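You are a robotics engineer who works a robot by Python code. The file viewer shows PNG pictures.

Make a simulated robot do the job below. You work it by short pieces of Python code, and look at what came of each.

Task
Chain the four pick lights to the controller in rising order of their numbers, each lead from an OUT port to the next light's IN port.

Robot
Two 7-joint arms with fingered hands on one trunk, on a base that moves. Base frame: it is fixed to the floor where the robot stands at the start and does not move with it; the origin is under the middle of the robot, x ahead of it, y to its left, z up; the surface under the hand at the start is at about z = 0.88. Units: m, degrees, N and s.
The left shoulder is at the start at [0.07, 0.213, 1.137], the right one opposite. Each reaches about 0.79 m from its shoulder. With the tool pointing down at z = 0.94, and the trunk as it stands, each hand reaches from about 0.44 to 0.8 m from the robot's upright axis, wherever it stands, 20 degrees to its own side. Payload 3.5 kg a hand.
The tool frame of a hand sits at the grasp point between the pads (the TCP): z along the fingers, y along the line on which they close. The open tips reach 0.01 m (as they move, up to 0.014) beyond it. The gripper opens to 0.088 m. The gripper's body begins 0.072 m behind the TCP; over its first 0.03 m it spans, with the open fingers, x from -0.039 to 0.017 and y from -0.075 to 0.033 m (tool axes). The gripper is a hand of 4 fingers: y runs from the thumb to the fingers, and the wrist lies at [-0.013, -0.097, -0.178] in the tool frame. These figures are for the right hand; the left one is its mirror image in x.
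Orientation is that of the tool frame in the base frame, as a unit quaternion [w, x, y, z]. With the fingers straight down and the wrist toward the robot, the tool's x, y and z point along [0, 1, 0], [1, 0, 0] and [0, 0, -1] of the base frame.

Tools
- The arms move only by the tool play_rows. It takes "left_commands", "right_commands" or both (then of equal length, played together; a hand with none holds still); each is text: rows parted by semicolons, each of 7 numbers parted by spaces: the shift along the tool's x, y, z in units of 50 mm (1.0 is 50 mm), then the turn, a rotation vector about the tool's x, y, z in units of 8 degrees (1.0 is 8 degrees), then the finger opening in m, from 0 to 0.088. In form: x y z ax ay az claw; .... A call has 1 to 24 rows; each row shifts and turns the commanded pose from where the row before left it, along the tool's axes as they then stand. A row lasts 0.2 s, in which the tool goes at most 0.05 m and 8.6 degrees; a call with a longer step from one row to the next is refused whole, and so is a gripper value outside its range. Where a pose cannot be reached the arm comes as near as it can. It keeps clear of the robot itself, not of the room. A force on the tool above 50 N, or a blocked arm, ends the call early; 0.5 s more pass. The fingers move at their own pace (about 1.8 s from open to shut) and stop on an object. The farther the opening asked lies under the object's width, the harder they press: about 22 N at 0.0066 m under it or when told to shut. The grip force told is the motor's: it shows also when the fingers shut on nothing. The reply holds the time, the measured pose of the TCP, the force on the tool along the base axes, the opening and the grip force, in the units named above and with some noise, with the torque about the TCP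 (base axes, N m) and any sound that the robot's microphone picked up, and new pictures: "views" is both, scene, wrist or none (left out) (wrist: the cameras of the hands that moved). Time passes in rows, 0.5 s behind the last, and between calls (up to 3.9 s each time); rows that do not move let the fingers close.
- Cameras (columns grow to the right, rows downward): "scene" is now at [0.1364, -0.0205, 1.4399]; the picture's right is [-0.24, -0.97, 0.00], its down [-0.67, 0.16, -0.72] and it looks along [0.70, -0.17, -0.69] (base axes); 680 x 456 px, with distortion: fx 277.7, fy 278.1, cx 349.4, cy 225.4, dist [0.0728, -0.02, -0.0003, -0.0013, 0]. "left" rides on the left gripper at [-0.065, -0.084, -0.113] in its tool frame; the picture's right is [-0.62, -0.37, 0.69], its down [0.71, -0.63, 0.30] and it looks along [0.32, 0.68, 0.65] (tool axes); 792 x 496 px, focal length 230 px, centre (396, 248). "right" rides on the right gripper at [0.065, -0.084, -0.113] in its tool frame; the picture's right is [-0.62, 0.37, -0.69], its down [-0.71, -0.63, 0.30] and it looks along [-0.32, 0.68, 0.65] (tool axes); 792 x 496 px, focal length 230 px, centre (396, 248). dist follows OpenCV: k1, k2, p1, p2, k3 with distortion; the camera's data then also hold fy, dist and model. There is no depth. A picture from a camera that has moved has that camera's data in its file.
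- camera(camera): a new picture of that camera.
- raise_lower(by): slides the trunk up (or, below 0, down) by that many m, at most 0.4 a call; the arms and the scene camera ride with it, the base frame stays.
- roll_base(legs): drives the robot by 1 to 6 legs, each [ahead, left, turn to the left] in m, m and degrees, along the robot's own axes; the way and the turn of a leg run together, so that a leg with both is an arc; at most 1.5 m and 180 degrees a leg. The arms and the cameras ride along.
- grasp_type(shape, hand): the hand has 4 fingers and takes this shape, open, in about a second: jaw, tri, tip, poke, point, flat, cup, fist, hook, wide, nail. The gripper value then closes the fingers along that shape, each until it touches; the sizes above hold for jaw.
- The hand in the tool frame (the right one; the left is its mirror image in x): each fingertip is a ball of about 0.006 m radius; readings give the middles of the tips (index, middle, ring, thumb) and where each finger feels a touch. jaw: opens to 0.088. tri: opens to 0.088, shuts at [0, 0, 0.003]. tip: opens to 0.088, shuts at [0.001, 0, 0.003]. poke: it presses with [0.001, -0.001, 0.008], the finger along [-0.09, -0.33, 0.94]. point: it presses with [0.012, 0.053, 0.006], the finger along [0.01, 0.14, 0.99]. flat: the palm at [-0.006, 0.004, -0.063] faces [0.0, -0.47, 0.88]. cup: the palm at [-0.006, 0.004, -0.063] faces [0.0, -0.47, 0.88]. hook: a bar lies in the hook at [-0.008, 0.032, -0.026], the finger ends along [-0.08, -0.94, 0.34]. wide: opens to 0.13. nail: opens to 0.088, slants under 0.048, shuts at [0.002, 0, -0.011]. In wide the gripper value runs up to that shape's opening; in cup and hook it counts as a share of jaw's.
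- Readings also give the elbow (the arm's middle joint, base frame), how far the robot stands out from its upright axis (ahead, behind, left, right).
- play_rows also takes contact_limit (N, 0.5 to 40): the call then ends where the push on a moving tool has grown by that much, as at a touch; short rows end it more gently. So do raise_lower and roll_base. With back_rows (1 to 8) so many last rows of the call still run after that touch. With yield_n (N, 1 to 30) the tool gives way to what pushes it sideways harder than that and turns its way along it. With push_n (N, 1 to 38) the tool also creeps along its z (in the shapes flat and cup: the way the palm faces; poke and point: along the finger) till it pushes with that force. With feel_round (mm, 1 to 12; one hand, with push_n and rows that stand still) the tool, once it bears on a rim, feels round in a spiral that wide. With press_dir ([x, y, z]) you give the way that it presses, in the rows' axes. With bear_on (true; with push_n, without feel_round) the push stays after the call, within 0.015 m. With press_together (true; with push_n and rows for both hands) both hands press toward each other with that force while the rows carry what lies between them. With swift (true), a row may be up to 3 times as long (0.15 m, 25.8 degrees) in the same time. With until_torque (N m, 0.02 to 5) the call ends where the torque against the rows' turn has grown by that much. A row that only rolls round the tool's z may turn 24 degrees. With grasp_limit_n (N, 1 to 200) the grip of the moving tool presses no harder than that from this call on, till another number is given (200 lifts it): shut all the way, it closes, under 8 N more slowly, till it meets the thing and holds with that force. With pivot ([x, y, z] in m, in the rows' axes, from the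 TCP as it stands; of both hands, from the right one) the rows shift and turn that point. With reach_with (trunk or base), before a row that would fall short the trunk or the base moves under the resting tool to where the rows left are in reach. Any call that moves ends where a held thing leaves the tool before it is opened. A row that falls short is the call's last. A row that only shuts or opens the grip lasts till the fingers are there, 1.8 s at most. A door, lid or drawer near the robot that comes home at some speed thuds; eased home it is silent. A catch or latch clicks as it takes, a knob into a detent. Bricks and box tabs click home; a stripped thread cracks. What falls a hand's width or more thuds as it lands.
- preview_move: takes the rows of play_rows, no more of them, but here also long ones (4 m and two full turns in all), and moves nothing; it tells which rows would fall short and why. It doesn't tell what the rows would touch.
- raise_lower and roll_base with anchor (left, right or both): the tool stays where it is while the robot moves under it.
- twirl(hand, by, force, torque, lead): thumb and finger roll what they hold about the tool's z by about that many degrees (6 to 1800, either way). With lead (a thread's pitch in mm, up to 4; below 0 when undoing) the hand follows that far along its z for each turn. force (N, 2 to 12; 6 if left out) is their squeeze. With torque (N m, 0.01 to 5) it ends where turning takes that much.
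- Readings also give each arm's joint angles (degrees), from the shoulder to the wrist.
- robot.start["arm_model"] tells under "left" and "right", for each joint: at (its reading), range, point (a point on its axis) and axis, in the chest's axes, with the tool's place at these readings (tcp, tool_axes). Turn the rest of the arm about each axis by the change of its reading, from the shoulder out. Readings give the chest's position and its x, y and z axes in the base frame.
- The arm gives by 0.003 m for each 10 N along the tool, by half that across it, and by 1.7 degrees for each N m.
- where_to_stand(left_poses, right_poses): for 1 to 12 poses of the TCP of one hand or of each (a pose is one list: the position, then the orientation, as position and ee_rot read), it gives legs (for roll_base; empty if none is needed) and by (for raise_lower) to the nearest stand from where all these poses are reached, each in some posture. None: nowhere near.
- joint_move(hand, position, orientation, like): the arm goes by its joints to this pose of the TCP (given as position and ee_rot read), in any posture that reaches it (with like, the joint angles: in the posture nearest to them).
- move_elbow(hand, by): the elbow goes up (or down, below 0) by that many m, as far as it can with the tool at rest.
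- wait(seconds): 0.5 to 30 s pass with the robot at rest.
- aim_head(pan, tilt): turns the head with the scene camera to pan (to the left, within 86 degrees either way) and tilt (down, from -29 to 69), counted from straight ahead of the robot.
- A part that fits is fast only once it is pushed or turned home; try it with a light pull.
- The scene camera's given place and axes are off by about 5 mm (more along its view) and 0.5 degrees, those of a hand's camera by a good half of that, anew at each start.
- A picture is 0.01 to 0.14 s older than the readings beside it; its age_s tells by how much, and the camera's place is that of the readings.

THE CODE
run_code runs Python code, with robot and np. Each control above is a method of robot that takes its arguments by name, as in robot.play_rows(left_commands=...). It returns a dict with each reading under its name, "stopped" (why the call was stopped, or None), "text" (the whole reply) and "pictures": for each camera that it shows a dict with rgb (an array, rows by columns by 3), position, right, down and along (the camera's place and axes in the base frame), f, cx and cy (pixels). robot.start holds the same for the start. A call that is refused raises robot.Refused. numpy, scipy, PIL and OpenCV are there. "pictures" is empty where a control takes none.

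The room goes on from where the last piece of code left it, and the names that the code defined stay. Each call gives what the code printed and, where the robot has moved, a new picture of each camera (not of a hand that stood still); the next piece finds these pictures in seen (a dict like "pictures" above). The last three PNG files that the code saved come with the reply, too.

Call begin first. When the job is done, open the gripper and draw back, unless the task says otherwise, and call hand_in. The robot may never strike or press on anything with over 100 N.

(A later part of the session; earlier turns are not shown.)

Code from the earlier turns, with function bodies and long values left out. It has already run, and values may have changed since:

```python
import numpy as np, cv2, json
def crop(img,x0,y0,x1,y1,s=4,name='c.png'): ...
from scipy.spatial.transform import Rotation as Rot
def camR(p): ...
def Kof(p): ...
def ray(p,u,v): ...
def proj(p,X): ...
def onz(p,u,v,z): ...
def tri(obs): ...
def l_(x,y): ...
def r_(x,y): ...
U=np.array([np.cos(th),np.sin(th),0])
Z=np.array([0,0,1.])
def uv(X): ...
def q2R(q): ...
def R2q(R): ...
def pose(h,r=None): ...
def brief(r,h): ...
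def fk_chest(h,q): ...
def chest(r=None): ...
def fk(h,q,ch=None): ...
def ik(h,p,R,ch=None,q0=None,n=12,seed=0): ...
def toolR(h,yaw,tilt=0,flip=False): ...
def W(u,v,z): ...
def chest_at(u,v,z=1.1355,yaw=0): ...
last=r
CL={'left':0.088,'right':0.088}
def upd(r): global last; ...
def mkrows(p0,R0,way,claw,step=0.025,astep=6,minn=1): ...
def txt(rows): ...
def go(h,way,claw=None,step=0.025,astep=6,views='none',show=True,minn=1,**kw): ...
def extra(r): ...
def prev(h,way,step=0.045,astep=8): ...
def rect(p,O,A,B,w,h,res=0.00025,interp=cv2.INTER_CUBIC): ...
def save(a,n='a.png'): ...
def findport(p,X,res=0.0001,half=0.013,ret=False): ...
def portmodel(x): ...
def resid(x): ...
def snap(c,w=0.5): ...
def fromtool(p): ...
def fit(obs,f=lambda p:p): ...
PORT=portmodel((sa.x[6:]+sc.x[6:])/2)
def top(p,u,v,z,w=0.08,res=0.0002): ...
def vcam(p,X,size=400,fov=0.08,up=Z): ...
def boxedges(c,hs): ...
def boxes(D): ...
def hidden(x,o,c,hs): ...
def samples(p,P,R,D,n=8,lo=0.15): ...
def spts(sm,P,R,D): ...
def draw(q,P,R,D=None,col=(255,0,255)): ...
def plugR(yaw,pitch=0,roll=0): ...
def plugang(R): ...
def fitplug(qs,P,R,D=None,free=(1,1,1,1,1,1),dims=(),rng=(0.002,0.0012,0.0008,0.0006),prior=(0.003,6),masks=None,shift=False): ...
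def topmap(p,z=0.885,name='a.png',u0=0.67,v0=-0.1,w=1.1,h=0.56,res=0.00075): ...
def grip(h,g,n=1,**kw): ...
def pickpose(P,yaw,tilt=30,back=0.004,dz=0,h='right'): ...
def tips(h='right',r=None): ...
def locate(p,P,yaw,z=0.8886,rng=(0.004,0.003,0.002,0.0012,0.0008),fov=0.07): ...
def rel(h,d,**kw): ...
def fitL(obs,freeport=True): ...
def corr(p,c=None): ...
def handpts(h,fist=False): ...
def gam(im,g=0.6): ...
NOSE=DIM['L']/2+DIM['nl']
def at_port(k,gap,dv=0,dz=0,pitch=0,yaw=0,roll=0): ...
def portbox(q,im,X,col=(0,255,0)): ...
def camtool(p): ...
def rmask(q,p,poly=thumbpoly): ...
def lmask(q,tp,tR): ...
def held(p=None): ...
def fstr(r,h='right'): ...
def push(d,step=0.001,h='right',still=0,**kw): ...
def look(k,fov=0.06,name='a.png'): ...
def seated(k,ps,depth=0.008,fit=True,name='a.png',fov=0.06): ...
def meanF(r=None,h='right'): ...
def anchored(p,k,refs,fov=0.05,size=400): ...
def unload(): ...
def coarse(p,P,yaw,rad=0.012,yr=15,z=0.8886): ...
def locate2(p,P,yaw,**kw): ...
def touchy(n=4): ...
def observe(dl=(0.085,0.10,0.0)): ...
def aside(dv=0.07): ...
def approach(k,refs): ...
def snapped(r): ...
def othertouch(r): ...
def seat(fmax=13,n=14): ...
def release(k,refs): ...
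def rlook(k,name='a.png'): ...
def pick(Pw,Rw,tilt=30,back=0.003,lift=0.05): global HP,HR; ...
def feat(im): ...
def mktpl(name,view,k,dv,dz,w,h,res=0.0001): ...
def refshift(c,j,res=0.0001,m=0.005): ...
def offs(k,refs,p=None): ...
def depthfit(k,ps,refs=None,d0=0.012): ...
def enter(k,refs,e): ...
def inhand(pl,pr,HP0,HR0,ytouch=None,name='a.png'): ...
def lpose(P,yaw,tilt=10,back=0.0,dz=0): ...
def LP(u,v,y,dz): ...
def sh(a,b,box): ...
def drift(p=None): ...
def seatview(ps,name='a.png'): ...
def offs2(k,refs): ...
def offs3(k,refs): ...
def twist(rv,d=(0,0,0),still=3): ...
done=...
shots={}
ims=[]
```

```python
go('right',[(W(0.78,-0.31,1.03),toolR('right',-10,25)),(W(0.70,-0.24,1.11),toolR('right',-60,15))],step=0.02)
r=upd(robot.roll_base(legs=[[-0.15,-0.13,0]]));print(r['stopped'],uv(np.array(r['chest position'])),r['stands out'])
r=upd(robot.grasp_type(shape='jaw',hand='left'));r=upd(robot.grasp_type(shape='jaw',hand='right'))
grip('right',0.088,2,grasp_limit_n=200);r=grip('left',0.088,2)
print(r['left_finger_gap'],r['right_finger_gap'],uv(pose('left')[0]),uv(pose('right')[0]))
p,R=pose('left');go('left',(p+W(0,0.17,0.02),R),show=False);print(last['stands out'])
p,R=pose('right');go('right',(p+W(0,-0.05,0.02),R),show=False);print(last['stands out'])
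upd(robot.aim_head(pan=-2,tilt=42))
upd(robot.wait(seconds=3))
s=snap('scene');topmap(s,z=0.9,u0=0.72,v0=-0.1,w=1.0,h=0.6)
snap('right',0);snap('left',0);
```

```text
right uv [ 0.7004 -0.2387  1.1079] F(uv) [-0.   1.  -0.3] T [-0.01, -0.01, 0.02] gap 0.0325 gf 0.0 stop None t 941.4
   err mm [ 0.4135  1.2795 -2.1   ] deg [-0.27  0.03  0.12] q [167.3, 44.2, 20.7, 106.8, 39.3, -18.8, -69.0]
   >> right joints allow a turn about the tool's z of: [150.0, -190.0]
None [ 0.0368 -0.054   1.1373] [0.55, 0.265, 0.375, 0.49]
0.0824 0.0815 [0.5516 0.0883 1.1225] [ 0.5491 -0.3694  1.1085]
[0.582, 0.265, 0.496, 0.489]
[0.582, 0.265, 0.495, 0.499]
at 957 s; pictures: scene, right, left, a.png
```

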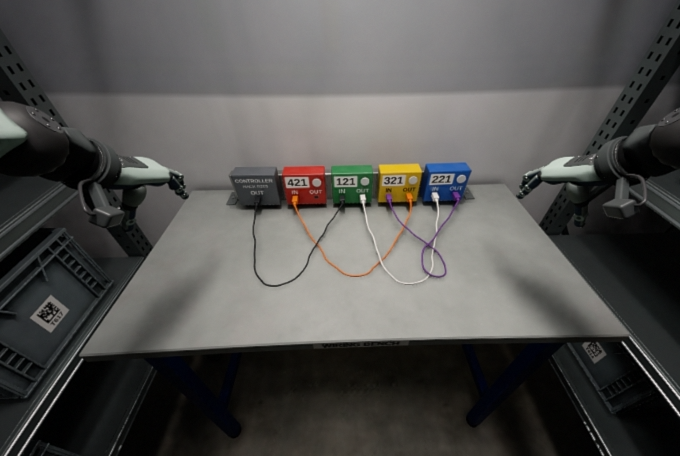

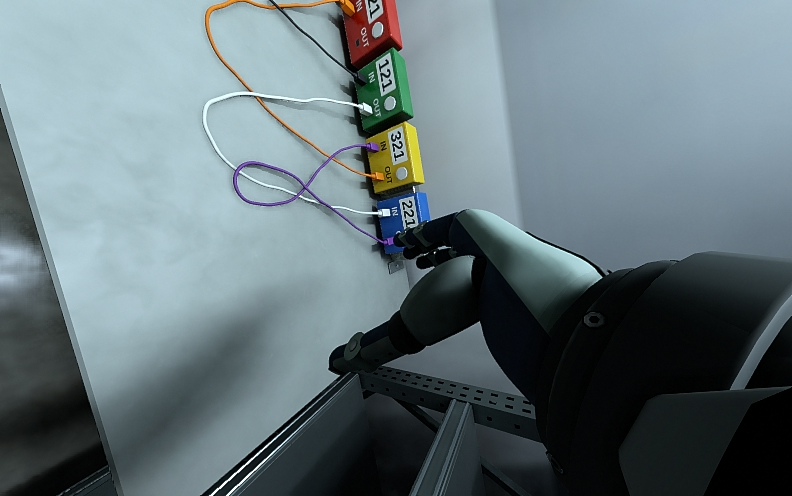

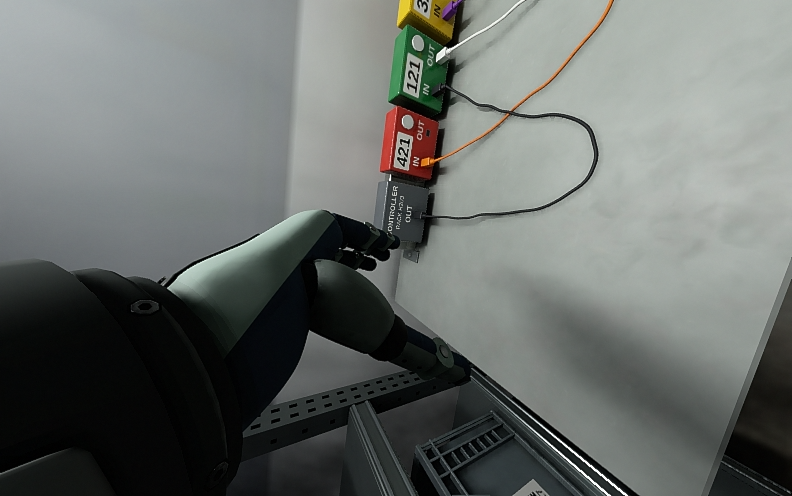

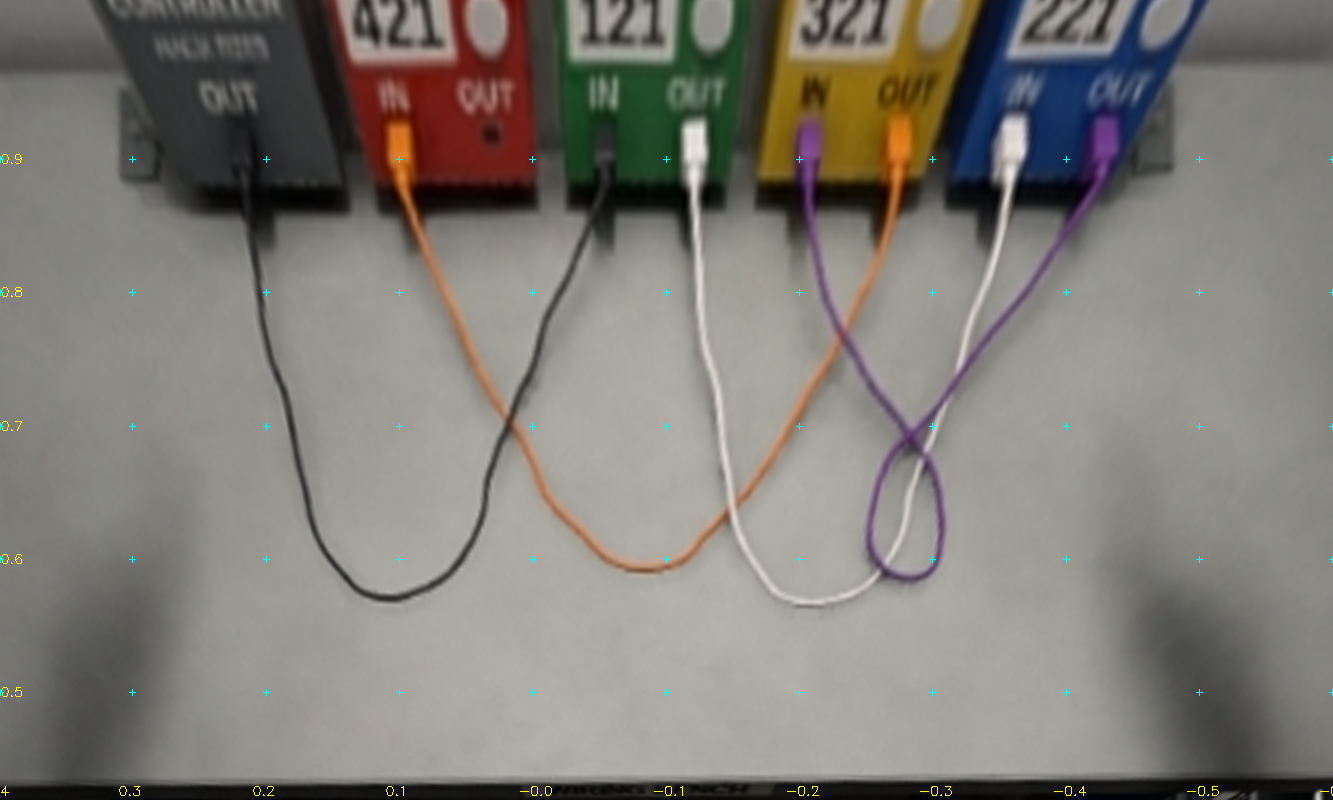

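Request:
hand_in()

```text
Handed in.
```

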